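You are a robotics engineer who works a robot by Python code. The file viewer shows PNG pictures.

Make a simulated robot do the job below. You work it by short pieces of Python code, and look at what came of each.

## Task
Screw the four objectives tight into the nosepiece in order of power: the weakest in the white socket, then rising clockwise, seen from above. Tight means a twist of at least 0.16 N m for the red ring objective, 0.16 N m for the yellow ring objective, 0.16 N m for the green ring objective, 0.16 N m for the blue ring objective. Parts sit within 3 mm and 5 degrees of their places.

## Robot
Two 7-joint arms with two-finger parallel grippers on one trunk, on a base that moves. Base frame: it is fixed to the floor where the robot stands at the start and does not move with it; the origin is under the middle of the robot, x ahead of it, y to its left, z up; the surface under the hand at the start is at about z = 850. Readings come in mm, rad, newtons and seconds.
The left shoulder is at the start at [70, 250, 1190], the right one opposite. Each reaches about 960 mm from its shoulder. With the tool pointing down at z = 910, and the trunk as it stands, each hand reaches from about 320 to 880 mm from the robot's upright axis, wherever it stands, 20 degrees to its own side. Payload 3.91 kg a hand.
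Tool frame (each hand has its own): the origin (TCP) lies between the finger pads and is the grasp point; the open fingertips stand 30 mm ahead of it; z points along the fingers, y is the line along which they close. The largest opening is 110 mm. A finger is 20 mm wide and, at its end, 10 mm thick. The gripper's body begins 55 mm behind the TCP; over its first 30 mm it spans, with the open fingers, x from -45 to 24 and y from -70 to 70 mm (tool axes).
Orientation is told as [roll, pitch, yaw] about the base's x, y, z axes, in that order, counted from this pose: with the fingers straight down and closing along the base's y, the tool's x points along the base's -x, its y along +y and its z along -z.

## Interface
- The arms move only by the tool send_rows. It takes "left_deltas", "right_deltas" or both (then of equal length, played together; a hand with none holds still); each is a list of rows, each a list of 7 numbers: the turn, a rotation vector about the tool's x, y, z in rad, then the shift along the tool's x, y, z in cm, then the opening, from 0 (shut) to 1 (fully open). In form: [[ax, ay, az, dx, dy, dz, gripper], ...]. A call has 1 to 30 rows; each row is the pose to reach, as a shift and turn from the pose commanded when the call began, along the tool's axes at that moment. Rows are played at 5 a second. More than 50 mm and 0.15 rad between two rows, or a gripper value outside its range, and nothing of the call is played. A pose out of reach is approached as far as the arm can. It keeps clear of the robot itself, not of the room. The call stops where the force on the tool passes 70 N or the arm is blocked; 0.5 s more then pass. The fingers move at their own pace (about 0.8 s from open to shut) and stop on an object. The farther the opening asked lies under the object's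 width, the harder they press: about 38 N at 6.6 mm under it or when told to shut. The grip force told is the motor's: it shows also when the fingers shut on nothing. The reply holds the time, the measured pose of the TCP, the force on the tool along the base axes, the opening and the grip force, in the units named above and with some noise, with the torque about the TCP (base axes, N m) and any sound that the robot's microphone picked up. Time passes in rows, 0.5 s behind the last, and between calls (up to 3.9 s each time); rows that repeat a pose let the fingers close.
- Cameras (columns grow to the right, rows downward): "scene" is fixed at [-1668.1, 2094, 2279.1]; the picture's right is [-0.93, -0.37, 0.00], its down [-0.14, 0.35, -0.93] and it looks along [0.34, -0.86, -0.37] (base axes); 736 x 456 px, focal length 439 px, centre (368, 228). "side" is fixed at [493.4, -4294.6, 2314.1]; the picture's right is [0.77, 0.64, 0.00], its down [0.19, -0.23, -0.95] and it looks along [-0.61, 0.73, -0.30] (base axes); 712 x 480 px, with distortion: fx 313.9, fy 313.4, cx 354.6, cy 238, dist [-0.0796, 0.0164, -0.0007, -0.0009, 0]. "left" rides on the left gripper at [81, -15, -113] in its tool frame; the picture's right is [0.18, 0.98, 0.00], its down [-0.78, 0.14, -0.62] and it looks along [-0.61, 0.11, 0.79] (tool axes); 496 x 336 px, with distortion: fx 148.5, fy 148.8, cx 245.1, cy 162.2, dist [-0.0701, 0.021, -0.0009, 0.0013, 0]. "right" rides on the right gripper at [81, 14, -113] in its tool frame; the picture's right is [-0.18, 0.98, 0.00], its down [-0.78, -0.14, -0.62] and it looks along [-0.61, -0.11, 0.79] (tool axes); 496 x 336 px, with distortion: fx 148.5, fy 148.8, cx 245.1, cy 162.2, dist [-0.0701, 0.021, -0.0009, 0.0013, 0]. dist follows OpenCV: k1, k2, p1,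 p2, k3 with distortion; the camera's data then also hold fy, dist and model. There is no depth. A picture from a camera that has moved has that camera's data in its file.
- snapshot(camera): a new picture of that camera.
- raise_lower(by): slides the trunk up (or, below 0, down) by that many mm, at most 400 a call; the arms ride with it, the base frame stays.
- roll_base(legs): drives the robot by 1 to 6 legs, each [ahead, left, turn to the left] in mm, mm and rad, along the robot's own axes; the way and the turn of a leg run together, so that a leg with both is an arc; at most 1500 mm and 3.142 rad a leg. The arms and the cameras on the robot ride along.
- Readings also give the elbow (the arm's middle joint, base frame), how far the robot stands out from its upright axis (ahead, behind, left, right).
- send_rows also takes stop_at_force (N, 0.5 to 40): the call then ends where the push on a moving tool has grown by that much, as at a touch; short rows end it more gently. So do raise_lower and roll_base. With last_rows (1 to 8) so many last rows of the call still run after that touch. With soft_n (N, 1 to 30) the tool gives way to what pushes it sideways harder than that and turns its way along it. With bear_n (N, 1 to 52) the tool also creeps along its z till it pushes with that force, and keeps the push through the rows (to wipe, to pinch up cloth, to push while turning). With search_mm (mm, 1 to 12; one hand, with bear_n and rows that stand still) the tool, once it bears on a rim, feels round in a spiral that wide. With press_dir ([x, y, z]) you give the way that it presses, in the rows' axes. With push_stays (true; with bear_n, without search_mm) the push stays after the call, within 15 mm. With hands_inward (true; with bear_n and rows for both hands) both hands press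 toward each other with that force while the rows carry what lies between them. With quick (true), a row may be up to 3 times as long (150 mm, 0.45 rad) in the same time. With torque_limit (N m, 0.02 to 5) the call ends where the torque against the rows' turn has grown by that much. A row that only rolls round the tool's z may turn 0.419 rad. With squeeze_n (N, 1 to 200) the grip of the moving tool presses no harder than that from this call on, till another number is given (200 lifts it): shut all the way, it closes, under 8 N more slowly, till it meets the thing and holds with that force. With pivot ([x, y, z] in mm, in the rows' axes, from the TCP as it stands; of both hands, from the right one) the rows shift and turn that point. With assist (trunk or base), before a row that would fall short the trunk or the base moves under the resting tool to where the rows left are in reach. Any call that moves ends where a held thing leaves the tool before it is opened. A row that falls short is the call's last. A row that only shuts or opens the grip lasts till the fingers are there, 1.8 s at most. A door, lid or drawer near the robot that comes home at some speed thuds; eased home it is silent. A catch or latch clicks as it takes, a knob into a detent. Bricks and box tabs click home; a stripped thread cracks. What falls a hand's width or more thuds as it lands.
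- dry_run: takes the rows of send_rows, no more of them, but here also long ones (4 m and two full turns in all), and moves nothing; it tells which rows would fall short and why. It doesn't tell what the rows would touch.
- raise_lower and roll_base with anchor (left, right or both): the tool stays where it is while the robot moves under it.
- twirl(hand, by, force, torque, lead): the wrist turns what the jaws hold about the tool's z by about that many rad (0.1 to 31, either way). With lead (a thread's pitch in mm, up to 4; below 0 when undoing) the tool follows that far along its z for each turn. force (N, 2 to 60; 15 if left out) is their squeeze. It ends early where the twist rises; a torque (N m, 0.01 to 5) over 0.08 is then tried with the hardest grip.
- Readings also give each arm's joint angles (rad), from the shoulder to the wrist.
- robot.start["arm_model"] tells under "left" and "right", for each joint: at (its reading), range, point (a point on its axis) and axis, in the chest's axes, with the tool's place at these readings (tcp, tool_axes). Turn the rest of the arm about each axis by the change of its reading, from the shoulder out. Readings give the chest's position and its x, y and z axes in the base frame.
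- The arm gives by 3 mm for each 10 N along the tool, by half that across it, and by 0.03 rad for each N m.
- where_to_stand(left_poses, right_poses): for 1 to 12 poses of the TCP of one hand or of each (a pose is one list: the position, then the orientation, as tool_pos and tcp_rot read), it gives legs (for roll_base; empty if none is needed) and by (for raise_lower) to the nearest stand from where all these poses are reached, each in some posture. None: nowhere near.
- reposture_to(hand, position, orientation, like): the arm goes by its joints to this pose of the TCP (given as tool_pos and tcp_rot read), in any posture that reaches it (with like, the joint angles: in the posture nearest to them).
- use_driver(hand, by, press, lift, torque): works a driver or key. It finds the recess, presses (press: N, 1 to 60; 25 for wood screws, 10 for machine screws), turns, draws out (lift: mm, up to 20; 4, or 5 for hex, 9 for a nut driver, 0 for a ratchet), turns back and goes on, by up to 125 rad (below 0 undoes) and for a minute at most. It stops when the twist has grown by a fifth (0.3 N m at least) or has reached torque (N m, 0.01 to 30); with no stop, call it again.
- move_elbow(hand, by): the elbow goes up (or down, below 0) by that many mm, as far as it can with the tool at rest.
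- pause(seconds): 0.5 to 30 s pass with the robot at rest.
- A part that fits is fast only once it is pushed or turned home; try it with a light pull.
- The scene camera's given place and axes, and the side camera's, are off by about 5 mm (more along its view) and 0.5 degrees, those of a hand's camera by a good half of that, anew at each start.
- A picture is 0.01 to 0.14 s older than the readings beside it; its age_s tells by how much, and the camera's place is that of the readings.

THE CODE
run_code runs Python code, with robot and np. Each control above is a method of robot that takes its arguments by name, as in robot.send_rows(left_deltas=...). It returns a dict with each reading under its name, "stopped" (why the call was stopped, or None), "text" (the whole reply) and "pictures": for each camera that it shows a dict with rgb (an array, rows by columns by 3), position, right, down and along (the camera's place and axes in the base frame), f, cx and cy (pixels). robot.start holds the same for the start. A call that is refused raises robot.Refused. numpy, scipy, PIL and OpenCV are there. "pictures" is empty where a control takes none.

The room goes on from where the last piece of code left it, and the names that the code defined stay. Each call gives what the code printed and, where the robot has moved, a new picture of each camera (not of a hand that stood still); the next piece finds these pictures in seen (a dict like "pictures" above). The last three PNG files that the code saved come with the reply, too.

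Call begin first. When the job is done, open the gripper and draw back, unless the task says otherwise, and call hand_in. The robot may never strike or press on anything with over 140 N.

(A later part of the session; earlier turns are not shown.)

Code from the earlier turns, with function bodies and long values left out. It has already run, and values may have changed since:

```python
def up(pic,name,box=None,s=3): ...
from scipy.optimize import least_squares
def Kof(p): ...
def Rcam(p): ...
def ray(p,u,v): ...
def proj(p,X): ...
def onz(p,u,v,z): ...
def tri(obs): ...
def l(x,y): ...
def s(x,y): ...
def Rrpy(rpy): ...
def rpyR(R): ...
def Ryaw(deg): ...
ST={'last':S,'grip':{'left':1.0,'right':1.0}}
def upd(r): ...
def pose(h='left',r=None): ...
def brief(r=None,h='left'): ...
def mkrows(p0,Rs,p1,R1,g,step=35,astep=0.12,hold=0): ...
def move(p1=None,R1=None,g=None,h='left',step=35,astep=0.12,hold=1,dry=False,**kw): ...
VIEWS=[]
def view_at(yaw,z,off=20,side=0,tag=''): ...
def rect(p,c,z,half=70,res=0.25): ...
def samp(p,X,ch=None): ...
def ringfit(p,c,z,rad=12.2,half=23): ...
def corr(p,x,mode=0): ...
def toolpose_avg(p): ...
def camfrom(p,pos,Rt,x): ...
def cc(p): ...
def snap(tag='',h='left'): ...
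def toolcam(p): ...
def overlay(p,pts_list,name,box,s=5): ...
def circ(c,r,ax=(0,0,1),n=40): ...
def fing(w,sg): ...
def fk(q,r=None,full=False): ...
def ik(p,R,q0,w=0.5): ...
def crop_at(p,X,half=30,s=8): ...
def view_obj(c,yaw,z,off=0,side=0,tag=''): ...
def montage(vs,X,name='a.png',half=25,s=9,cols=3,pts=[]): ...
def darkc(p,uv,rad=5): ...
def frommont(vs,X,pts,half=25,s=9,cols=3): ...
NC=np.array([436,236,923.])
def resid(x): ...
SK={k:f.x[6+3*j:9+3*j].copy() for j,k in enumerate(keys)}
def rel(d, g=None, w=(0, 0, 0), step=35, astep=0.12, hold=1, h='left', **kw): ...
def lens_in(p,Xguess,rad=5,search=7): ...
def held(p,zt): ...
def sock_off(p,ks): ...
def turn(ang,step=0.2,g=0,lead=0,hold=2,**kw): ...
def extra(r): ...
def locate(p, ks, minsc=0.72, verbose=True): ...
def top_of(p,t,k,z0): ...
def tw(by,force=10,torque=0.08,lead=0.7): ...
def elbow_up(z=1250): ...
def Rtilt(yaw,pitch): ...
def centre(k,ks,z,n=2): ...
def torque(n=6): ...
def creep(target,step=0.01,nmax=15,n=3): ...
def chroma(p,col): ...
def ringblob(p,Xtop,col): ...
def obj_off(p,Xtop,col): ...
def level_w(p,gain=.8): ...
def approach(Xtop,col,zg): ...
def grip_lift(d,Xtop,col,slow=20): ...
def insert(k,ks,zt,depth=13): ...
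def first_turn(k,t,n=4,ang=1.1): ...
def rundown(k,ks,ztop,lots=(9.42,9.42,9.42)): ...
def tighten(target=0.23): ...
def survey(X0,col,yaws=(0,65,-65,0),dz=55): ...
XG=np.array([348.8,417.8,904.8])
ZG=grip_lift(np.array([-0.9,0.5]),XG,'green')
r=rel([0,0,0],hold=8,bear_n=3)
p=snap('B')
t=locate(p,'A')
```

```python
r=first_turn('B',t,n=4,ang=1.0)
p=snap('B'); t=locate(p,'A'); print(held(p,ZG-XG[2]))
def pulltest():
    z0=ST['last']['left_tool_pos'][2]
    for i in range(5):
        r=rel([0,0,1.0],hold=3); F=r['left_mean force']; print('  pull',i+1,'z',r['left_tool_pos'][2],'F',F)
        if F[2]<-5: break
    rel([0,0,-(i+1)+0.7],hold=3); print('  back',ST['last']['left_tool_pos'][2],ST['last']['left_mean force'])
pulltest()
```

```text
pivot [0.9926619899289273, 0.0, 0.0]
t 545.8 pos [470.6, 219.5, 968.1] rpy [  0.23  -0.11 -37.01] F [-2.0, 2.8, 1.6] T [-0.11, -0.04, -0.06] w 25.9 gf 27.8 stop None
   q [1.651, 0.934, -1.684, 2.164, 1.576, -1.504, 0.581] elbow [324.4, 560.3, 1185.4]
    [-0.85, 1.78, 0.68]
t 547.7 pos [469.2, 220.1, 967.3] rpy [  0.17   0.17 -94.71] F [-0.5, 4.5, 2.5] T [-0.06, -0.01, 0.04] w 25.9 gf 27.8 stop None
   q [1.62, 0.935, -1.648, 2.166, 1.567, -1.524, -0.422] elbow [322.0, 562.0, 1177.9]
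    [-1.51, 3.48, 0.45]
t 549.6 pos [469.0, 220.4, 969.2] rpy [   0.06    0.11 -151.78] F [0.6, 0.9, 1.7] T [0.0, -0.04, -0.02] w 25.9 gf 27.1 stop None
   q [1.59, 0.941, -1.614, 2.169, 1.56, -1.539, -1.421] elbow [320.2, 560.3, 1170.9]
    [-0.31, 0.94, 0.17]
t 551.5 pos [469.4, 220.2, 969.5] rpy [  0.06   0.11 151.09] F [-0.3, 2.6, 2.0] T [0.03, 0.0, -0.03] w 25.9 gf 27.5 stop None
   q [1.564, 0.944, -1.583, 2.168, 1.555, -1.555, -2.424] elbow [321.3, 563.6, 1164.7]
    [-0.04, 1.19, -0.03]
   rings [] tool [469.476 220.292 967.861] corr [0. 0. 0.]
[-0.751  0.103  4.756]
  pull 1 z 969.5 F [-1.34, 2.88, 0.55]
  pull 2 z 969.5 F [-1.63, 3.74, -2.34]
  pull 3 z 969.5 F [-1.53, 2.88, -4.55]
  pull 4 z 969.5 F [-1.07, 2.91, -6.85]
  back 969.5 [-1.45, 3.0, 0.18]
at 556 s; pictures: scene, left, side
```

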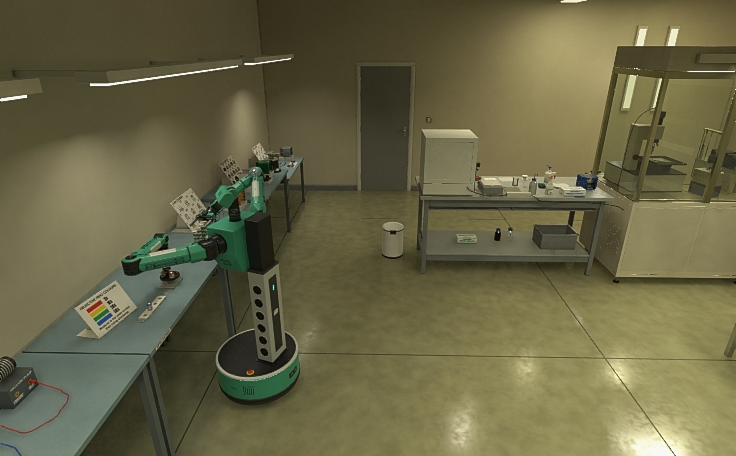

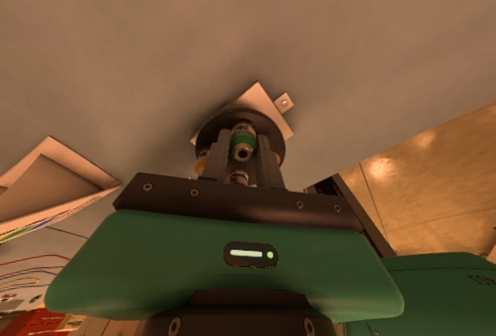

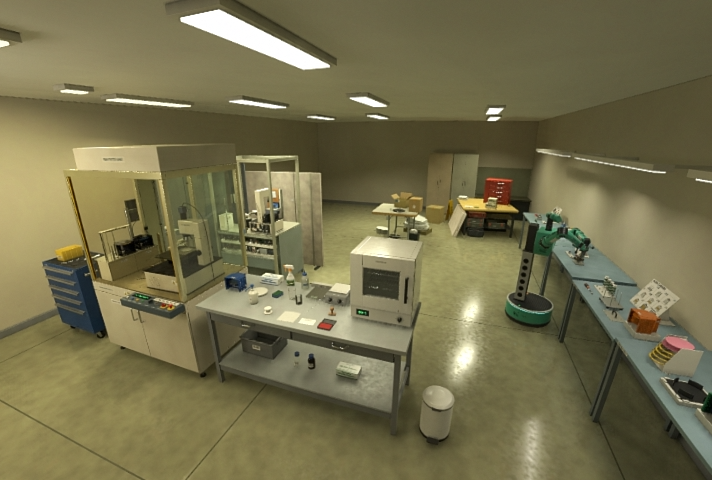

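```python
rel([0,0,0],g=0.34,hold=5); brief()
r=turn(-4.0,step=.35,g=0.34); brief()
centre('B','A',967,3)
p=snap('B'); t=locate(p,'A');print('top',top_of(p,t,'B',964))
rundown('B','A',964)
```

```text
t 557.6 pos [470.2, 220.0, 967.8] rpy [  0.06   0.06 151.09] F [0.0, 0.5, -0.2] T [0.01, 0.04, -0.02] w 37.2 gf 0.1 stop None
   q [1.562, 0.941, -1.583, 2.166, 1.555, -1.557, -2.421] elbow [320.5, 560.7, 1164.2]
t 560.9 pos [467.7, 220.1, 968.9] rpy [ 0.4  -0.17 20.17] F [0.3, 0.7, 0.7] T [0.0, 0.0, -0.01] w 37.2 gf 0.0 stop None
   q [1.538, 0.937, -1.553, 2.168, 1.545, -1.58, 1.585] elbow [324.2, 559.7, 1159.6]
   rings ['A'] tool [469.455 219.404 968.123] corr [ 0.927 -0.344  0.076]
   rings ['A'] tool [470.612 219.963 965.978] corr [-0.062 -0.124 -0.024]
   rings ['A'] tool [470.256 220.617 967.885] corr [-0.015  0.023  0.001]
t 563.8 pos [469.8, 221.2, 967.8] rpy [-0.06  0.52 20.23] F [0.4, -0.1, -0.2] T [0.0, -0.06, 0.0] w 37.2 gf 0.2 stop None
   q [1.532, 0.942, -1.55, 2.159, 1.552, -1.573, 1.569] elbow [322.0, 562.2, 1157.8]
   rings ['A'] tool [471.412 220.814 967.443] corr [0.842 0.136 0.113]
top (np.float64(965.7627458720893), np.float64(0.0778586113683568))
t 592.4 pos [470.0, 220.8, 966.1] rpy [  -0.11   -0.34 -159.74] F [0.0, -0.1, 0.2] T [0.01, 0.02, -0.01] w 41.4 gf 0.0 stop None
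   q [1.325, 0.92, -1.307, 2.162, 1.484, -1.709, -1.573] elbow [322.7, 556.6, 1109.0]
   | left_mean force: [0.0, 0.26, -0.22]
   | fingers rolled: 9.425
   | strokes: 4
   rings [] tool [470.508 220.093 965.747] corr [0. 0. 0.]
total 9.425 top (np.float64(964.6594483249742), np.float64(0.923602108315396))
t 629.5 pos [470.4, 220.7, 965.7] rpy [  -0.8    -0.34 -159.8 ] F [-0.6, 0.7, -0.5] T [-0.02, 0.0, -0.03] w 41.4 gf 0.2 stop None
   q [1.3, 0.911, -1.274, 2.155, 1.482, -1.74, -1.574] elbow [322.8, 556.0, 1100.6]
   | left_mean force: [0.07, 0.38, -0.02]
   | fingers rolled: 9.425
   | strokes: 4
   rings [] tool [471.02  219.902 965.493] corr [0. 0. 0.]
total 18.85 top (np.float64(964.4879766991064), np.float64(0.37696980389421103))
t 652.5 pos [469.4, 222.0, 966.2] rpy [ -0.23   0.63 -50.71] F [0.1, 0.6, -0.3] T [0.0, -0.03, -0.01] w 41.4 gf 0.0 stop the twist at the wrist rose to the torque asked for
   q [1.696, 0.93, -1.731, 2.159, 1.606, -1.487, 0.335] elbow [320.7, 555.6, 1192.2]
   | left_mean force: [0.15, -0.42, -0.12]
   | fingers rolled: 1.972
   | strokes: 3
   | stopped: the twist at the wrist rose to the torque asked for
   rings ['A'] tool [471.12  220.52  965.741] corr [ 0.156 -0.615  0.294]
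total 20.822000000000003 top (np.float64(963.4147453754581), np.float64(0.2790758595141621))
at 653 s; pictures: scene, left, side, a.png
```

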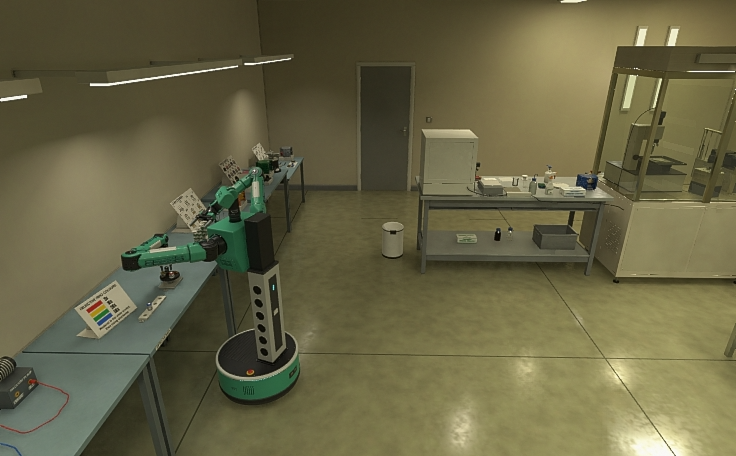

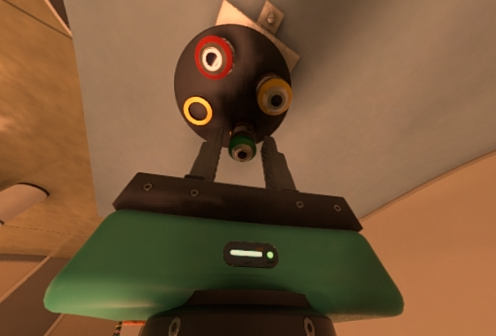

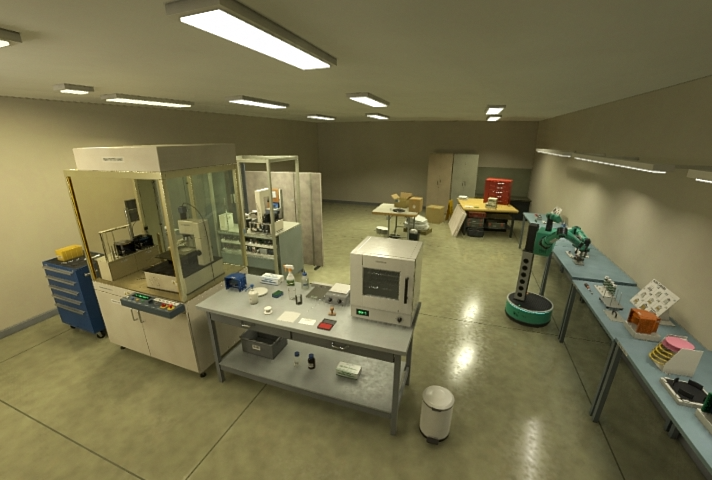

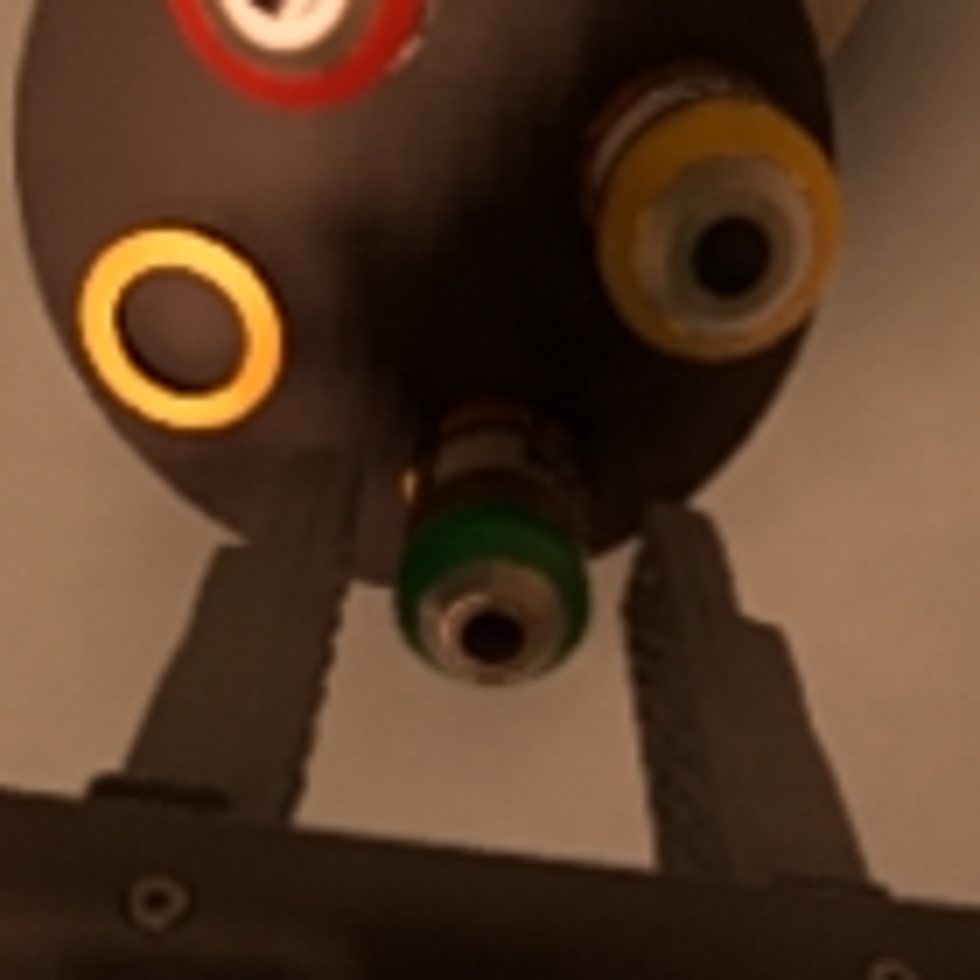

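```python
centre('B','A',965,2)
tighten()
```

```text
rings ['A'] tool [471.117 220.523 965.739] corr [ 0.152 -0.612  0.293]
   rings ['A'] tool [471.258 219.373 964.858] corr [ 0.085 -0.025  0.016]
t 654.5 pos [469.6, 220.4, 966.2] rpy [  0.     0.06 -50.59] F [-0.3, 0.1, 0.6] T [-0.01, 0.02, 0.02] w 41.4 gf 0.0 stop None
   q [1.695, 0.937, -1.73, 2.169, 1.595, -1.48, 0.34] elbow [321.8, 560.8, 1192.7]
t 658.4 pos [469.6, 220.3, 965.1] rpy [ -0.06   0.06 -50.82] F [2.9, 1.7, 0.3] T [-0.02, -0.03, -0.03] w 25.7 gf 37.0 stop None
   q [1.693, 0.935, -1.73, 2.166, 1.597, -1.482, 0.339] elbow [321.8, 558.4, 1190.7]
before (array([ 0.022, -0.013, -0.025]), array([2.47 , 1.635, 0.163]))
0.010 yaw -50.88 T [ 0.012 -0.036  0.182] F [ 2.363  1.702 -0.107] [] None
0.020 yaw -51.39 T [-0.012 -0.026  0.252] F [-0.325  0.895 -0.057] [] None
final (array([ 0.02 , -0.009,  0.247]), array([-0.522,  0.682, -0.001]))
at 670 s; pictures: scene, left, side
```

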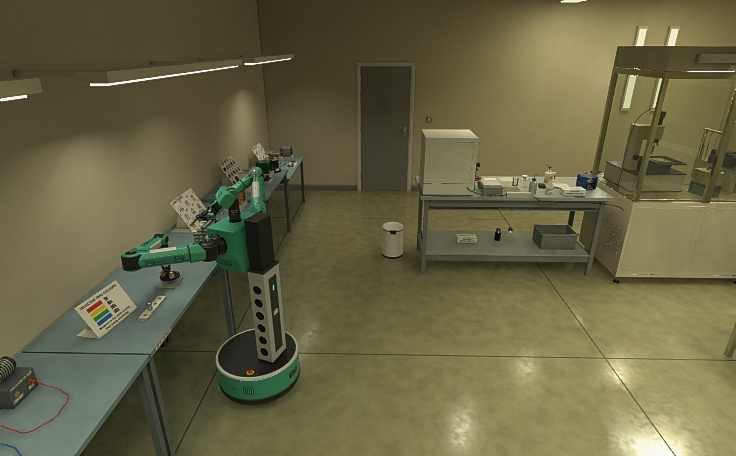

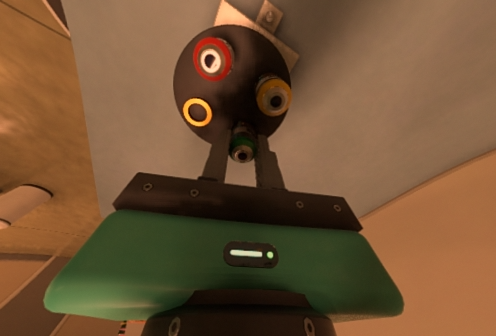

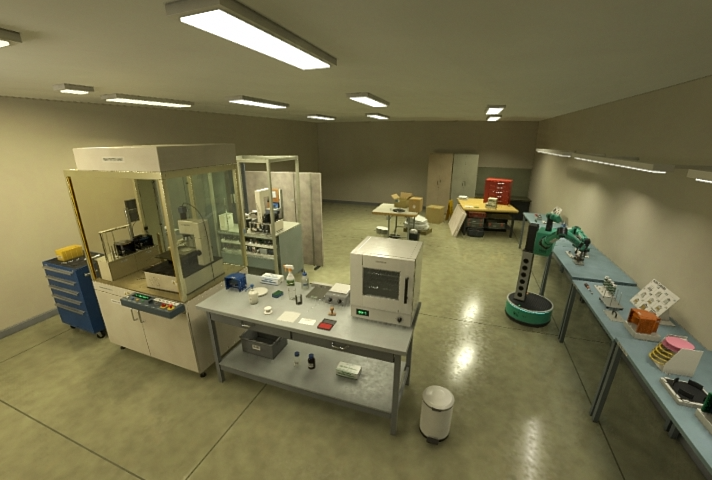

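```python
rel([0,0,0],g=0.35,hold=5); brief(); extra(ST['last'])
rel([0,0,70],step=15); elbow_up()
move([400,370,1040],Ryaw(0),g=0.5)
move([308,529,1000],Ryaw(0),hold=3); brief()
p=snap('b'); XB0=lens_in(p,np.array([308,529,909.]),search=8)[0]; print(XB0)
up(p,'b.png',None,2)
if np.linalg.norm(XB0[:2]-[308,529])<12: XB,vs=survey(XB0,'blue')
```

```text
t 671.1 pos [469.7, 220.0, 965.2] rpy [ -0.17   0.17 -51.97] F [0.0, 0.3, 0.8] T [0.0, 0.01, 0.02] w 38.6 gf 0.0 stop None
   q [1.693, 0.935, -1.728, 2.164, 1.599, -1.482, 0.316] elbow [321.8, 558.4, 1190.7]
   | left_mean force: [-0.01, 0.26, -0.26]
   | left joints allow a turn about the tool's z of: [3.316, -2.618]
t 678.3 pos [311.1, 528.8, 999.8] rpy [0.29 0.11 0.  ] F [-0.2, 0.5, 0.4] T [0.03, 0.01, -0.01] w 54.7 gf 0.1 stop None
   q [1.988, 1.923, -1.784, 2.258, 1.571, -1.801, 0.349] elbow [-36.8, 630.1, 1109.4]
[298.737 522.113 909.   ]
t 679.6 pos [298.5, 521.5, 964.4] rpy [-0.17  0.06  0.  ] F [0.0, 0.5, -0.7] T [0.01, 0.02, 0.01] w 54.7 gf 0.1 stop None
   q [1.977, 1.979, -1.883, 2.295, 1.496, -1.719, 0.337] elbow [-57.4, 624.3, 1102.2]
t 682.3 pos [298.5, 521.8, 964.7] rpy [-0.23  0.06 64.86] F [0.1, 0.2, -0.7] T [0.02, 0.02, -0.05] w 54.7 gf 0.2 stop None
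   q [1.977, 1.977, -1.869, 2.297, 1.503, -1.728, 1.47] elbow [-56.2, 623.4, 1098.0]
t 686.8 pos [297.7, 522.9, 962.9] rpy [  0.     0.29 -64.97] F [-0.4, 1.4, 0.9] T [0.02, -0.02, 0.02] w 54.7 gf 0.0 stop None
   q [1.918, 1.965, -1.833, 2.297, 1.508, -1.705, -0.789] elbow [-54.6, 627.8, 1105.1]
t 689.5 pos [298.3, 521.2, 965.2] rpy [ 0.    0.23 -0.34] F [-0.2, -0.2, -0.3] T [0.0, 0.0, -0.02] w 54.7 gf 0.0 stop None
   q [1.979, 1.97, -1.883, 2.293, 1.497, -1.724, 0.339] elbow [-52.0, 625.5, 1101.2]
ring [295.951 526.174 932.361] [array([-0.9, -2. ]), array([1.1, 2.1]), array([2.9, 1.6]), array([-1.2, -1.4])]
lens [299.017 527.184 917.356] [array([-0.6, -3.8]), array([-1.7,  4.5]), array([1.6, 2.8]), array([-0.8, -2.9])]
at 690 s; pictures: scene, left, side, b.png, a.png
```

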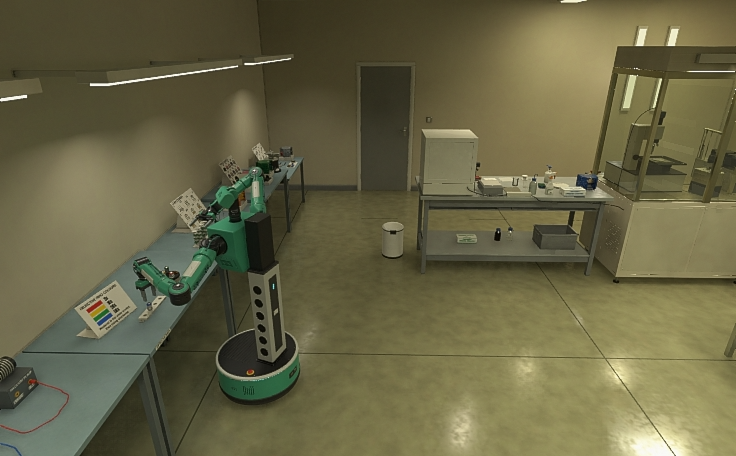

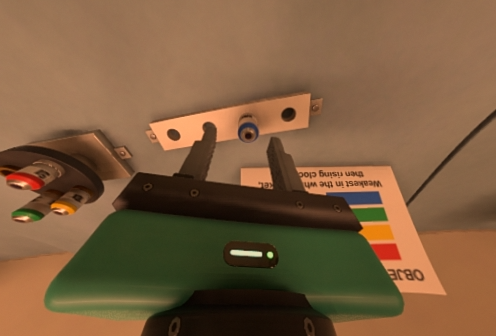

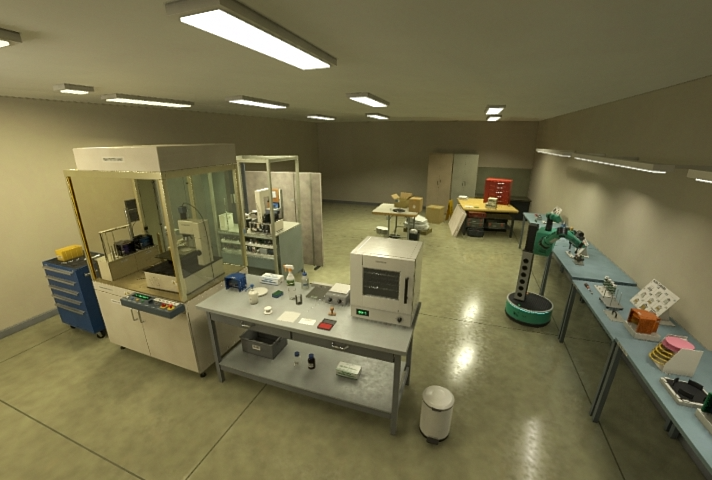

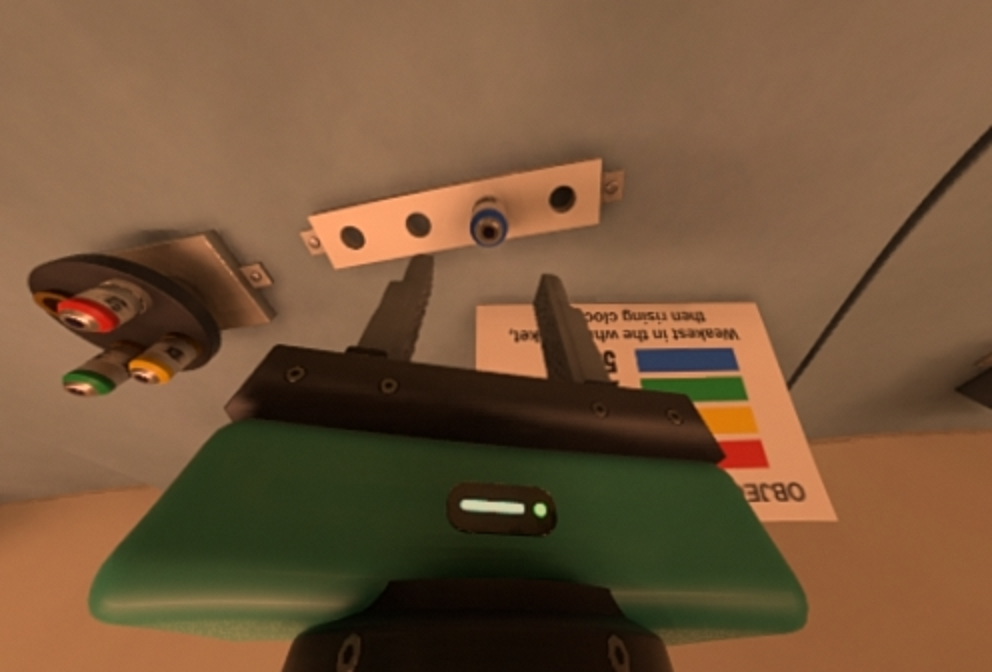

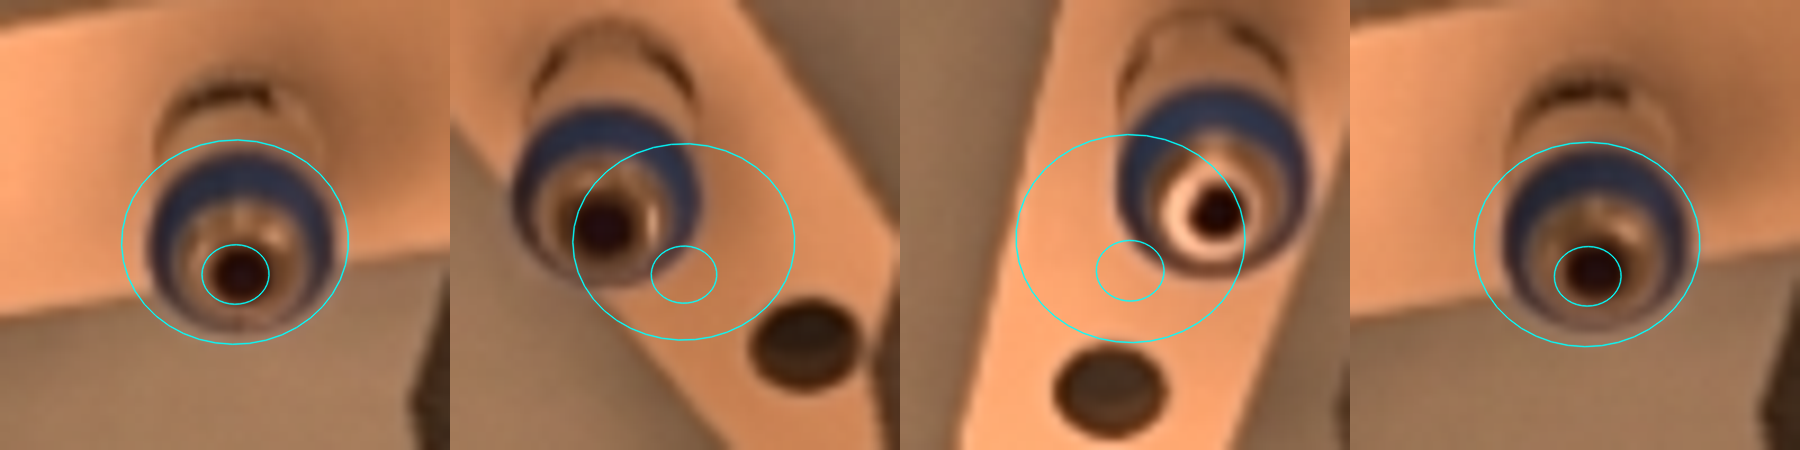

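```python
ob=frommont(vs,XB-[0,0,10],[(241,275),(604,224),(1216,215),(1594,272)],cols=4)
Xl,e=tri([(p,*darkc(p,(u,v))) for p,u,v in ob]); print(Xl,e)
Xr,e=tri([(p,*ringblob(p,Xl,'blue')) for p in vs]); print(Xr+[0,0,9],e)
XB=(Xl+Xr+[0,0,9])/2; print(XB)
montage(vs,XB-[0,0,10],half=25,s=9,cols=len(vs),pts=[circ(XB,4),circ(XB-[0,0,7],14)])
```

```text
[308.247 529.707 907.991] [array([ 0. , -0.4]), array([ 0.3, -0. ]), array([ 0.2, -0. ]), array([-0.2,  0.5])]
[308.191 530.293 910.659] [array([ 0.4, -1. ]), array([0.2, 0.1]), array([0.8, 1.2]), array([ 0. , -0.2])]
[308.219 530.    909.325]
at 690 s; pictures: a.png
```

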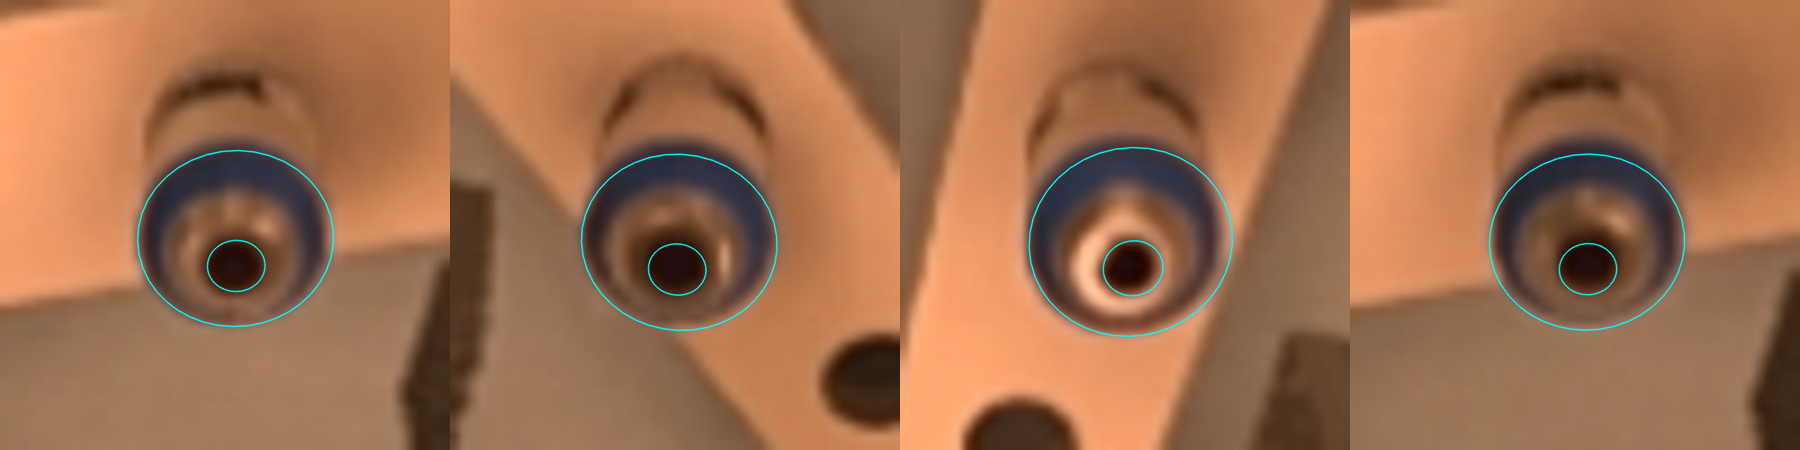

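```python
XB=np.array([308.2,529.9,909.])
d=approach(XB,'blue',912)
p=cc(VIEWS[-1]); dl=lens_in(p,XB,rad=6,search=4)[0]-p['ap']; print(dl)
```

```text
off [ 10.081   8.435 -65.042]
off [ -0.737   0.214 -45.253]
t 692.5 pos [307.3, 531.3, 912.4] rpy [ 0.11 -0.23  0.17] F [-0.1, -0.4, 0.3] T [-0.01, 0.0, 0.0] w 54.7 gf 0.0 stop None
   q [1.908, 1.957, -1.991, 2.251, 1.403, -1.562, 0.325] elbow [-53.9, 627.6, 1108.4]
off [ -0.106   0.172 -11.77 ] [307.691 530.138 911.77 ] [ 0.109 -0.219  0.183]
[ 0.06  -0.444 -2.77 ]
at 693 s; pictures: scene, left, side, a.png
```

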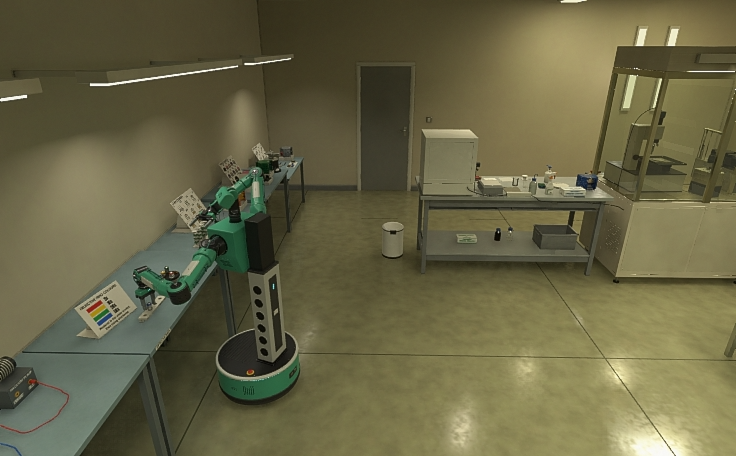

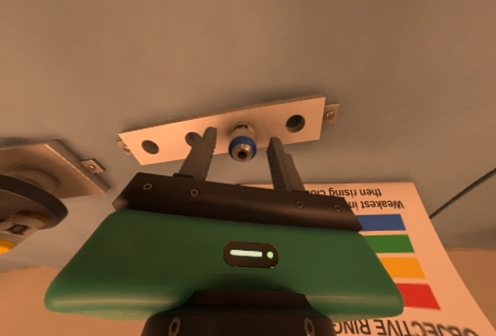

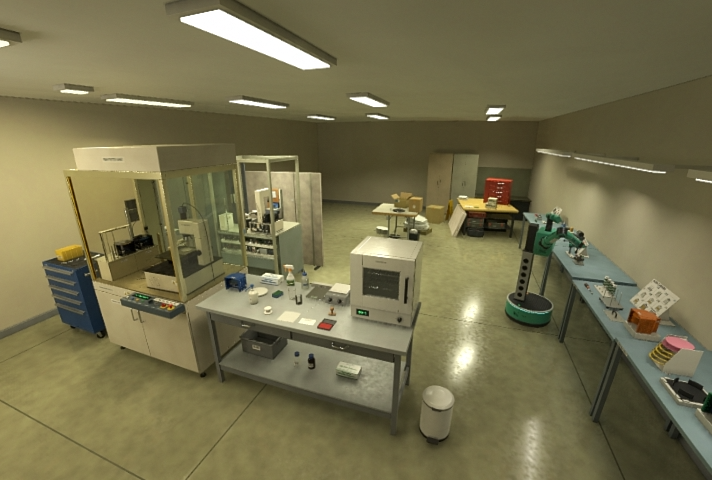

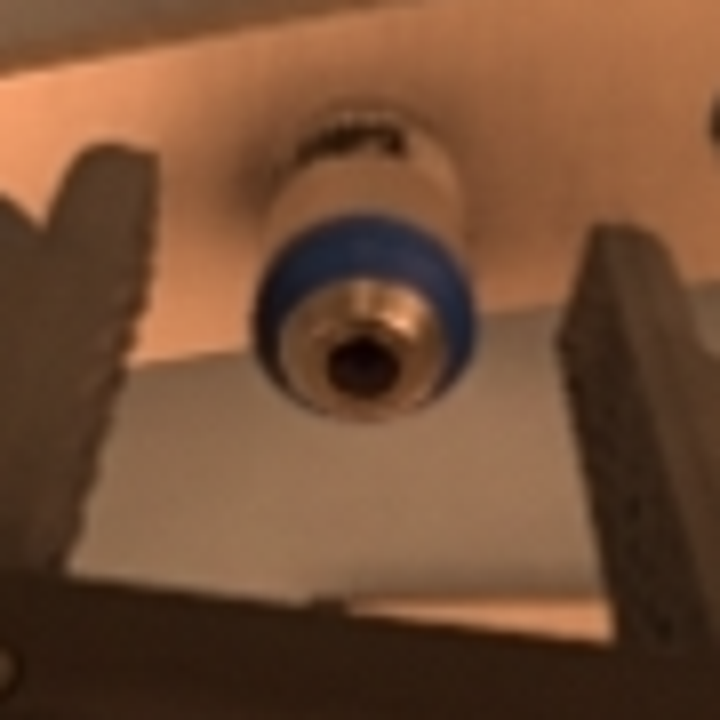

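```python
ZG=grip_lift(np.array([0,-0.2]),XB,'blue')
pk=VIEWS[-1]; print(held(pk,ZG-XB[2]))
TOPS={'W':953.3,'C':958.3,'B':963.4}
def locate2(p,verbose=True):
    ob=[]
    for k,z in TOPS.items():
        X=np.r_[SK[k][:2],z]; rad=6.2*p['f']/((X-p['position'])@p['along'])
        Y,uv=lens_in(p,X,rad=rad,search=3); ob.append((k,X,np.array(uv)))
    def f(x):
        q=dict(p);q['position']=p['position']+x
        return np.r_[np.ravel([proj(q,X)[0]-uv for k,X,uv in ob])/.3,x/.8]
    s=least_squares(f,np.zeros(3),loss='soft_l1'); x=s.x
    if verbose: print('   lenses tool',p['ap']+x,'corr',x,'res px',s.fun[:6]*.3)
    return p['ap']+x
if not ST['last']['stopped']:
    move([390,370,1070],Ryaw(-20)); move([SK['A'][0],SK['A'][1],1060],Ryaw(-70)); elbow_up()
    move([SK['A'][0],SK['A'][1],1030],Ryaw(-70),hold=3); brief()
    p=snap('A'); locate(p,'A'); t=locate2(p)
    montage([p],NC+[0,0,25],name='b.png',half=70,s=7,cols=1,pts=[circ(SK['A'],14.8)]+[circ(np.r_[SK[k][:2],z],4) for k,z in TOPS.items()])
```

```text
t 696.5 pos [308.8, 531.3, 911.5] rpy [-0.06 -0.06 -0.11] F [0.0, 0.5, -0.7] T [-0.02, 0.02, -0.04] w 26.4 gf 7.6 stop None
   q [1.906, 1.95, -1.991, 2.244, 1.408, -1.56, 0.319] elbow [-52.7, 627.0, 1108.8]
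t 697.6 pos [308.0, 530.4, 912.0] rpy [ 0.   -0.46  0.06] F [0.1, 0.3, -0.3] T [0.02, 0.0, 0.01] w 25.9 gf 27.9 stop None
   q [1.904, 1.955, -1.99, 2.251, 1.403, -1.557, 0.319] elbow [-55.0, 628.1, 1108.4]
zg 911.645033988151 off [  2.674   0.405 -11.645]
t 699.5 pos [307.8, 531.1, 933.0] rpy [ 0.   -0.46  0.06] F [-1.0, -0.6, -0.8] T [0.02, -0.03, -0.01] w 25.9 gf 28.8 stop None
   q [1.934, 1.958, -1.95, 2.258, 1.436, -1.616, 0.319] elbow [-52.4, 625.7, 1105.9]
t 700.6 pos [308.4, 531.8, 1024.4] rpy [ 0.06 -0.29  0.  ] F [-0.6, -0.1, -0.7] T [0.0, 0.0, 0.02] w 25.9 gf 28.0 stop None
   q [1.932, 1.913, -1.674, 2.25, 1.623, -1.824, 0.347] elbow [-36.7, 635.4, 1121.0]
off [ -0.435   1.033 -11.645]
[ 0.498 -0.17   2.645]
t 705.7 pos [420.8, 202.2, 1030.1] rpy [ -0.17   0.29 -70.07] F [1.1, -1.3, -0.9] T [0.03, 0.01, 0.0] w 25.9 gf 28.3 stop None
   q [1.803, 0.929, -1.646, 2.29, 1.747, -1.567, 0.133] elbow [319.9, 557.2, 1222.6]
   rings ['A'] tool [ 421.266  201.654 1029.944] corr [-0.351 -0.498  0.101]
   lenses tool [ 421.15   201.775 1029.913] corr [-0.467 -0.377  0.07 ] res px [-0.003 -0.067  0.042  0.014 -0.161  0.083]
at 706 s; pictures: scene, left, side, a.png, b.png
```

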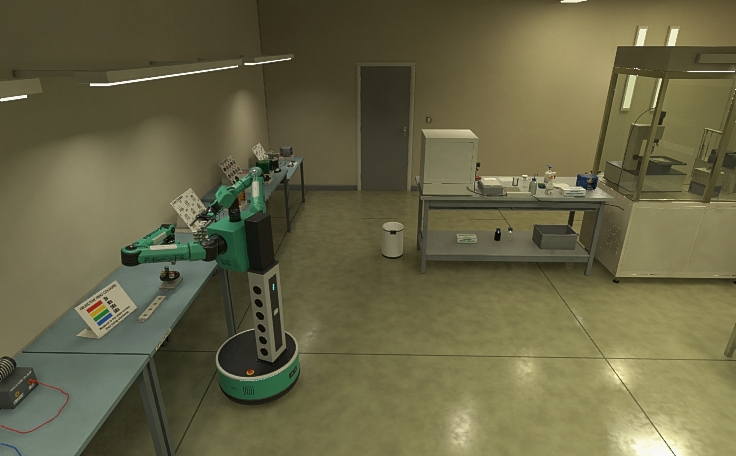

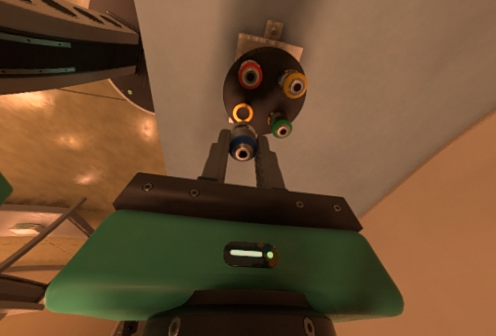

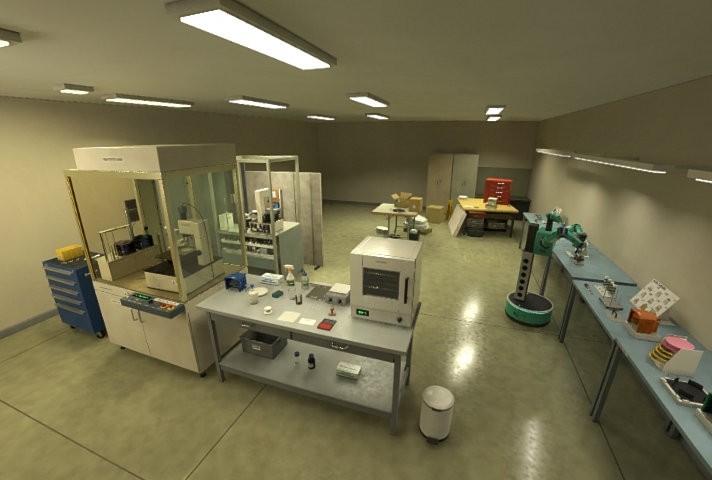

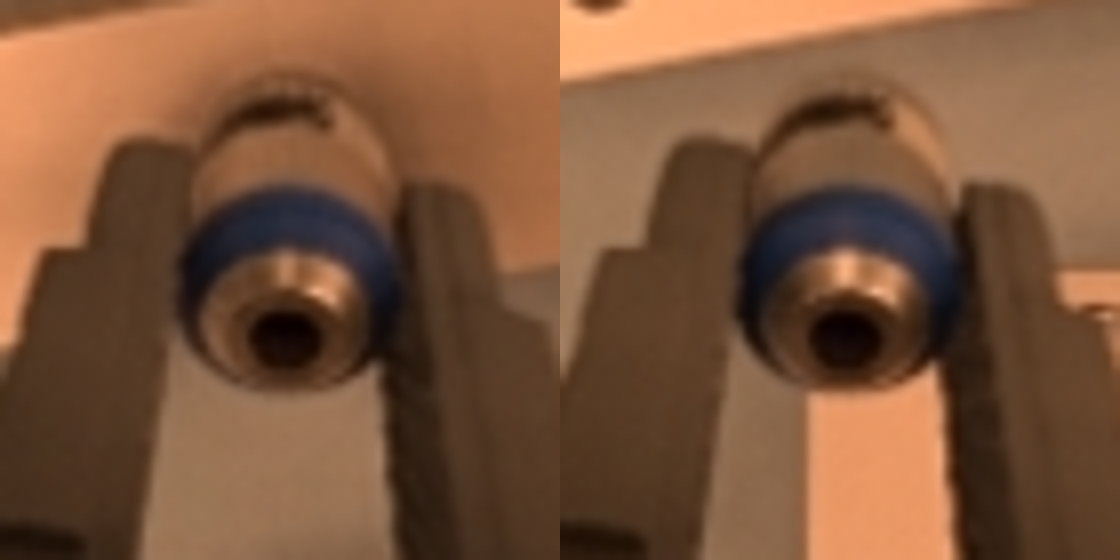

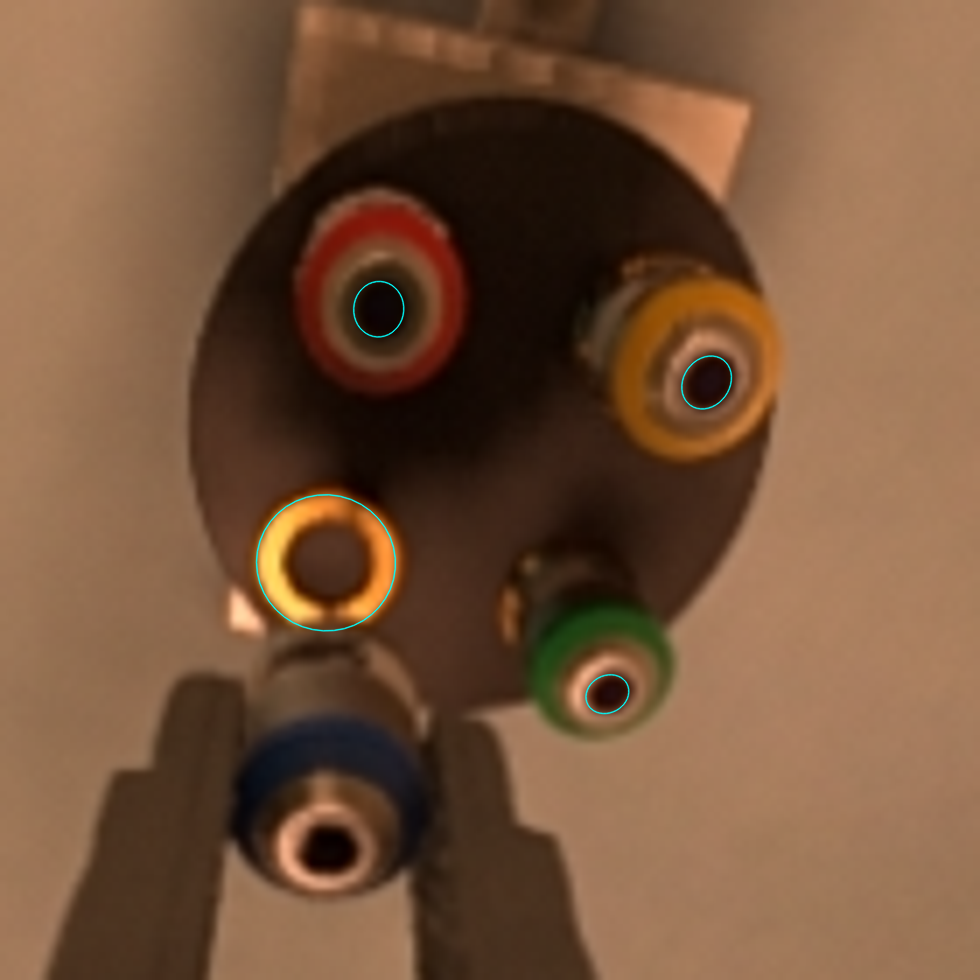

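```python
locate_rings=locate
def locate(p,ks,**kw): return locate2(p) if ks=='L' else locate_rings(p,ks,**kw)
centre('A','L',1020,1); centre('A','L',981,3)
p=snap('A'); t=locate2(p); print(SK['A'],np.degrees(rpyR(p['aR'])),held(p,ZG-XB[2]))
off=p['aR']@np.array([0.5,0,52]); d=(SK['A']-t-off)[:2]; print(d)
rel([d[0],d[1],-2],hold=2)
insert('A','L',ZG-XB[2],depth=13)
r=rel([0,0,0],hold=8,bear_n=3); brief(); extra(r)
p=snap('A'); t=locate2(p); print(held(p,ZG-XB[2]))
```

```text
lenses tool [ 421.158  201.761 1029.91 ] corr [-0.459 -0.391  0.067] res px [-0.004 -0.058  0.043  0.009 -0.161  0.08 ]
t 707.4 pos [419.1, 202.7, 1021.9] rpy [ -0.17   0.29 -69.96] F [0.7, 0.6, -1.6] T [0.04, 0.0, -0.03] w 25.9 gf 28.6 stop None
   q [1.785, 0.93, -1.656, 2.297, 1.723, -1.555, 0.138] elbow [319.4, 557.4, 1220.4]
   lenses tool [ 420.396  201.629 1021.244] corr [-0.053 -0.088 -0.302] res px [ 0.186 -0.009 -0.039  0.006 -0.19  -0.019]
   lenses tool [418.771 200.06  981.302] corr [-0.703  0.057  0.051] res px [-0.253 -0.025  0.09   0.094  0.076 -0.118]
   lenses tool [420.857 201.406 980.879] corr [-0.793  0.144 -0.726] res px [-0.076  0.266  0.054 -0.175 -0.03  -0.184]
t 712.0 pos [418.8, 202.5, 980.9] rpy [  0.11   0.06 -70.02] F [0.7, -0.9, -1.0] T [0.01, -0.01, 0.01] w 25.9 gf 28.2 stop None
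   q [1.737, 0.934, -1.721, 2.313, 1.628, -1.496, 0.145] elbow [319.9, 560.6, 1199.4]
   lenses tool [418.937 202.817 980.61 ] corr [-0.119  0.018 -0.504] res px [-0.011  0.279  0.045 -0.159 -0.052 -0.141]
[419.837 201.83  922.114] [  0.101   0.071 -70.022] [0.59  0.25  2.645]
[ 1.007 -1.549]
STOPPED stopped in row 14 (left hand): the force on the tool changed by as much as was asked; the commanded pose now lies on the row's line, as far along as the tool got
t 715.9 pos [419.6, 201.2, 972.0] rpy [  0.11   0.17 -70.02] F [0.0, 0.6, -1.0] T [0.04, 0.0, 0.01] w 25.9 gf 27.9 stop stopped in row 14 (left hand): the force on the tool changed by as much as was asked; the commanded pose now lies on the row's line, as far along as the tool got
   q [1.719, 0.925, -1.728, 2.307, 1.607, -1.487, 0.15] elbow [323.7, 557.0, 1195.1]
   | left_mean force: [-1.65, -2.1, -0.68]
   lenses tool [420.502 200.647 971.701] corr [-0.12  -0.104 -0.181] res px [ 0.018  0.038  0.008 -0.028 -0.055 -0.026]
[0.792 0.282 2.645]
t 718.9 pos [419.7, 201.2, 972.0] rpy [  0.     0.17 -70.02] F [-1.6, -2.3, 2.3] T [0.0, 0.03, 0.0] w 25.9 gf 28.5 stop None
   q [1.717, 0.927, -1.728, 2.306, 1.607, -1.485, 0.147] elbow [322.8, 557.8, 1193.9]
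   | left_mean force: [-2.1, -2.72, 1.25]
   | left joints allow a turn about the tool's z of: [3.142, -2.793]
   lenses tool [420.501 200.642 971.716] corr [-0.12  -0.154 -0.169] res px [ 0.01   0.044  0.007 -0.026 -0.047 -0.029]
[0.803 0.272 2.645]
at 719 s; pictures: scene, left, side, a.png
```

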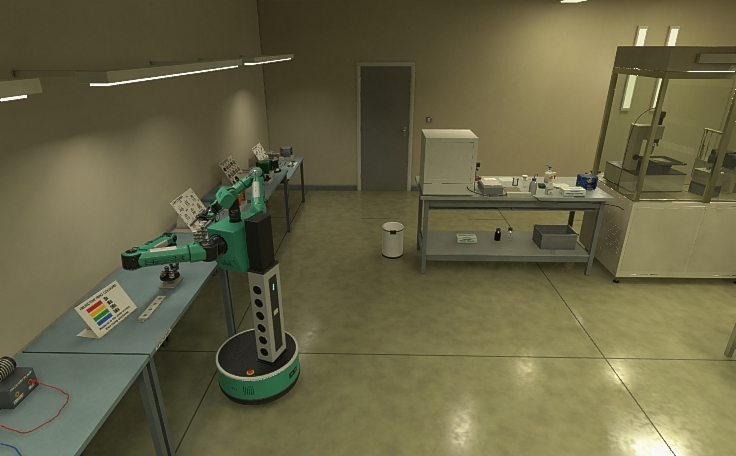

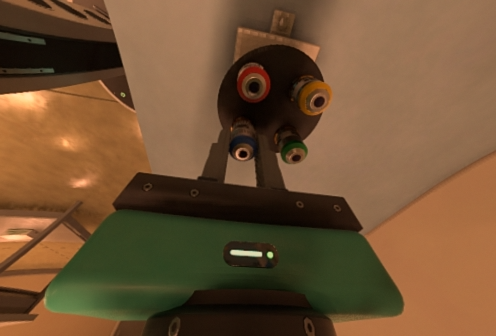

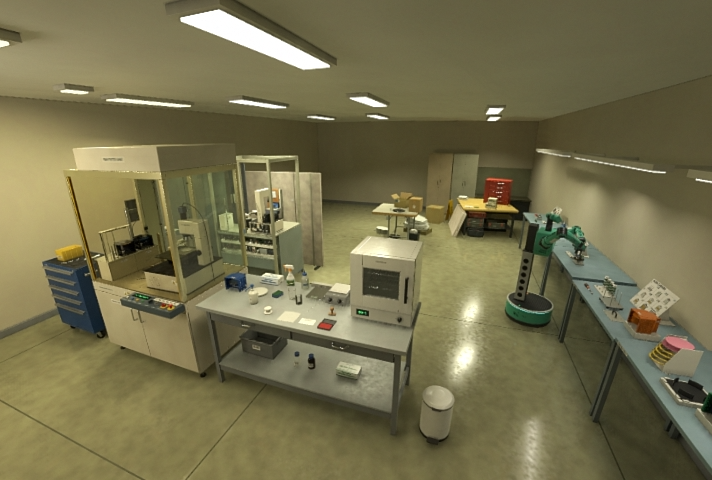

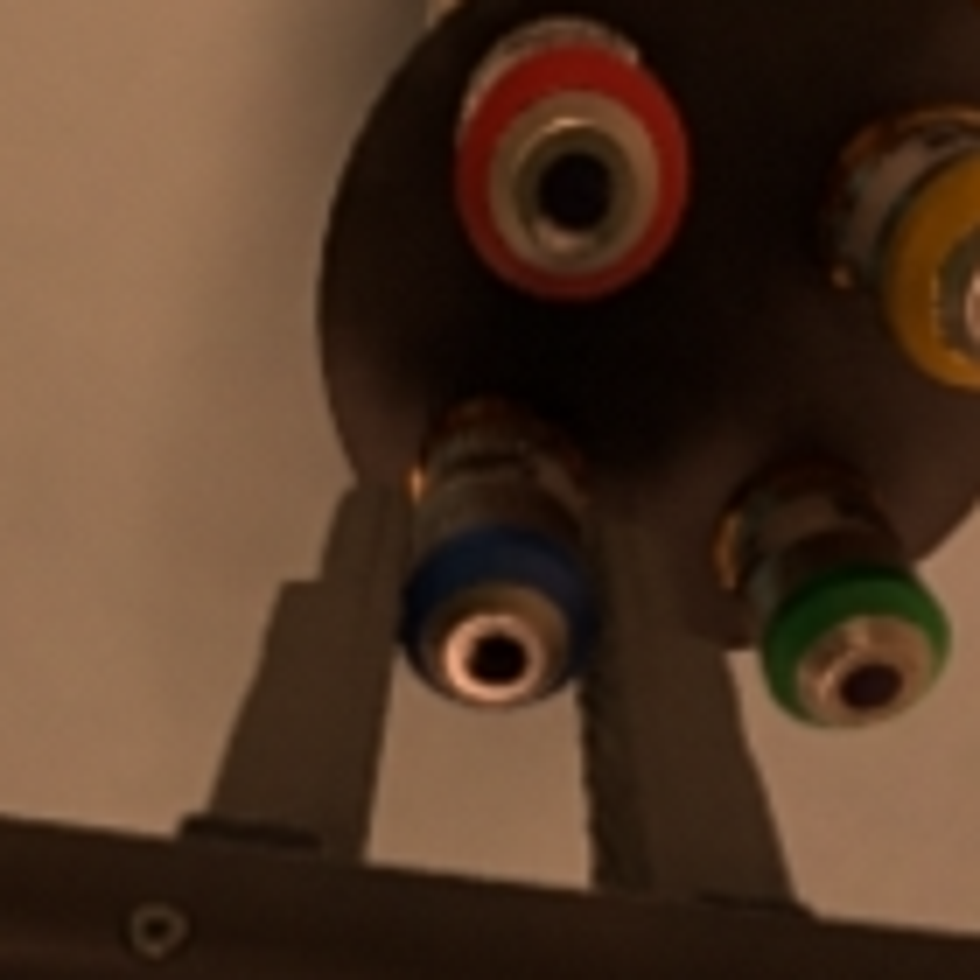

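```python
rel([-0.3,-0.3,0],hold=2)
r=first_turn('A',t,n=3,ang=0.92)
p=snap('A'); print(held(p,ZG-XB[2]))
pulltest()
```

```text
pivot [1.3432622827653984, 0.0, 0.0]
t 721.7 pos [418.1, 200.9, 971.9] rpy [   0.11    0.23 -123.13] F [4.7, -1.9, -0.8] T [-0.01, -0.02, 0.02] w 25.9 gf 28.2 stop None
   q [1.682, 0.934, -1.686, 2.314, 1.595, -1.508, -0.771] elbow [322.5, 559.6, 1189.5]
    [3.59, -1.88, 0.75]
t 723.5 pos [417.5, 202.0, 972.0] rpy [   0.11    0.34 -175.67] F [5.0, -1.4, -1.2] T [-0.06, -0.01, 0.01] w 25.9 gf 28.3 stop None
   q [1.649, 0.939, -1.649, 2.316, 1.587, -1.525, -1.689] elbow [321.6, 559.5, 1181.4]
    [4.47, -1.02, 0.99]
t 725.3 pos [418.6, 203.0, 972.5] rpy [ -0.06   0.17 131.55] F [1.8, -1.8, 2.2] T [-0.2, -0.12, 0.03] w 25.9 gf 28.1 stop None
   q [1.618, 0.942, -1.616, 2.313, 1.581, -1.545, -2.616] elbow [320.4, 563.2, 1170.7]
    [2.57, -3.95, 0.53]
[ 0.379 -0.119  2.645]
  pull 1 z 972.5 F [2.56, -4.44, -0.89]
  pull 2 z 972.5 F [2.9, -5.46, -3.56]
  pull 3 z 972.5 F [3.34, -5.75, -5.84]
  back 972.5 [2.86, -5.2, -0.62]
at 729 s; pictures: scene, left, side
```

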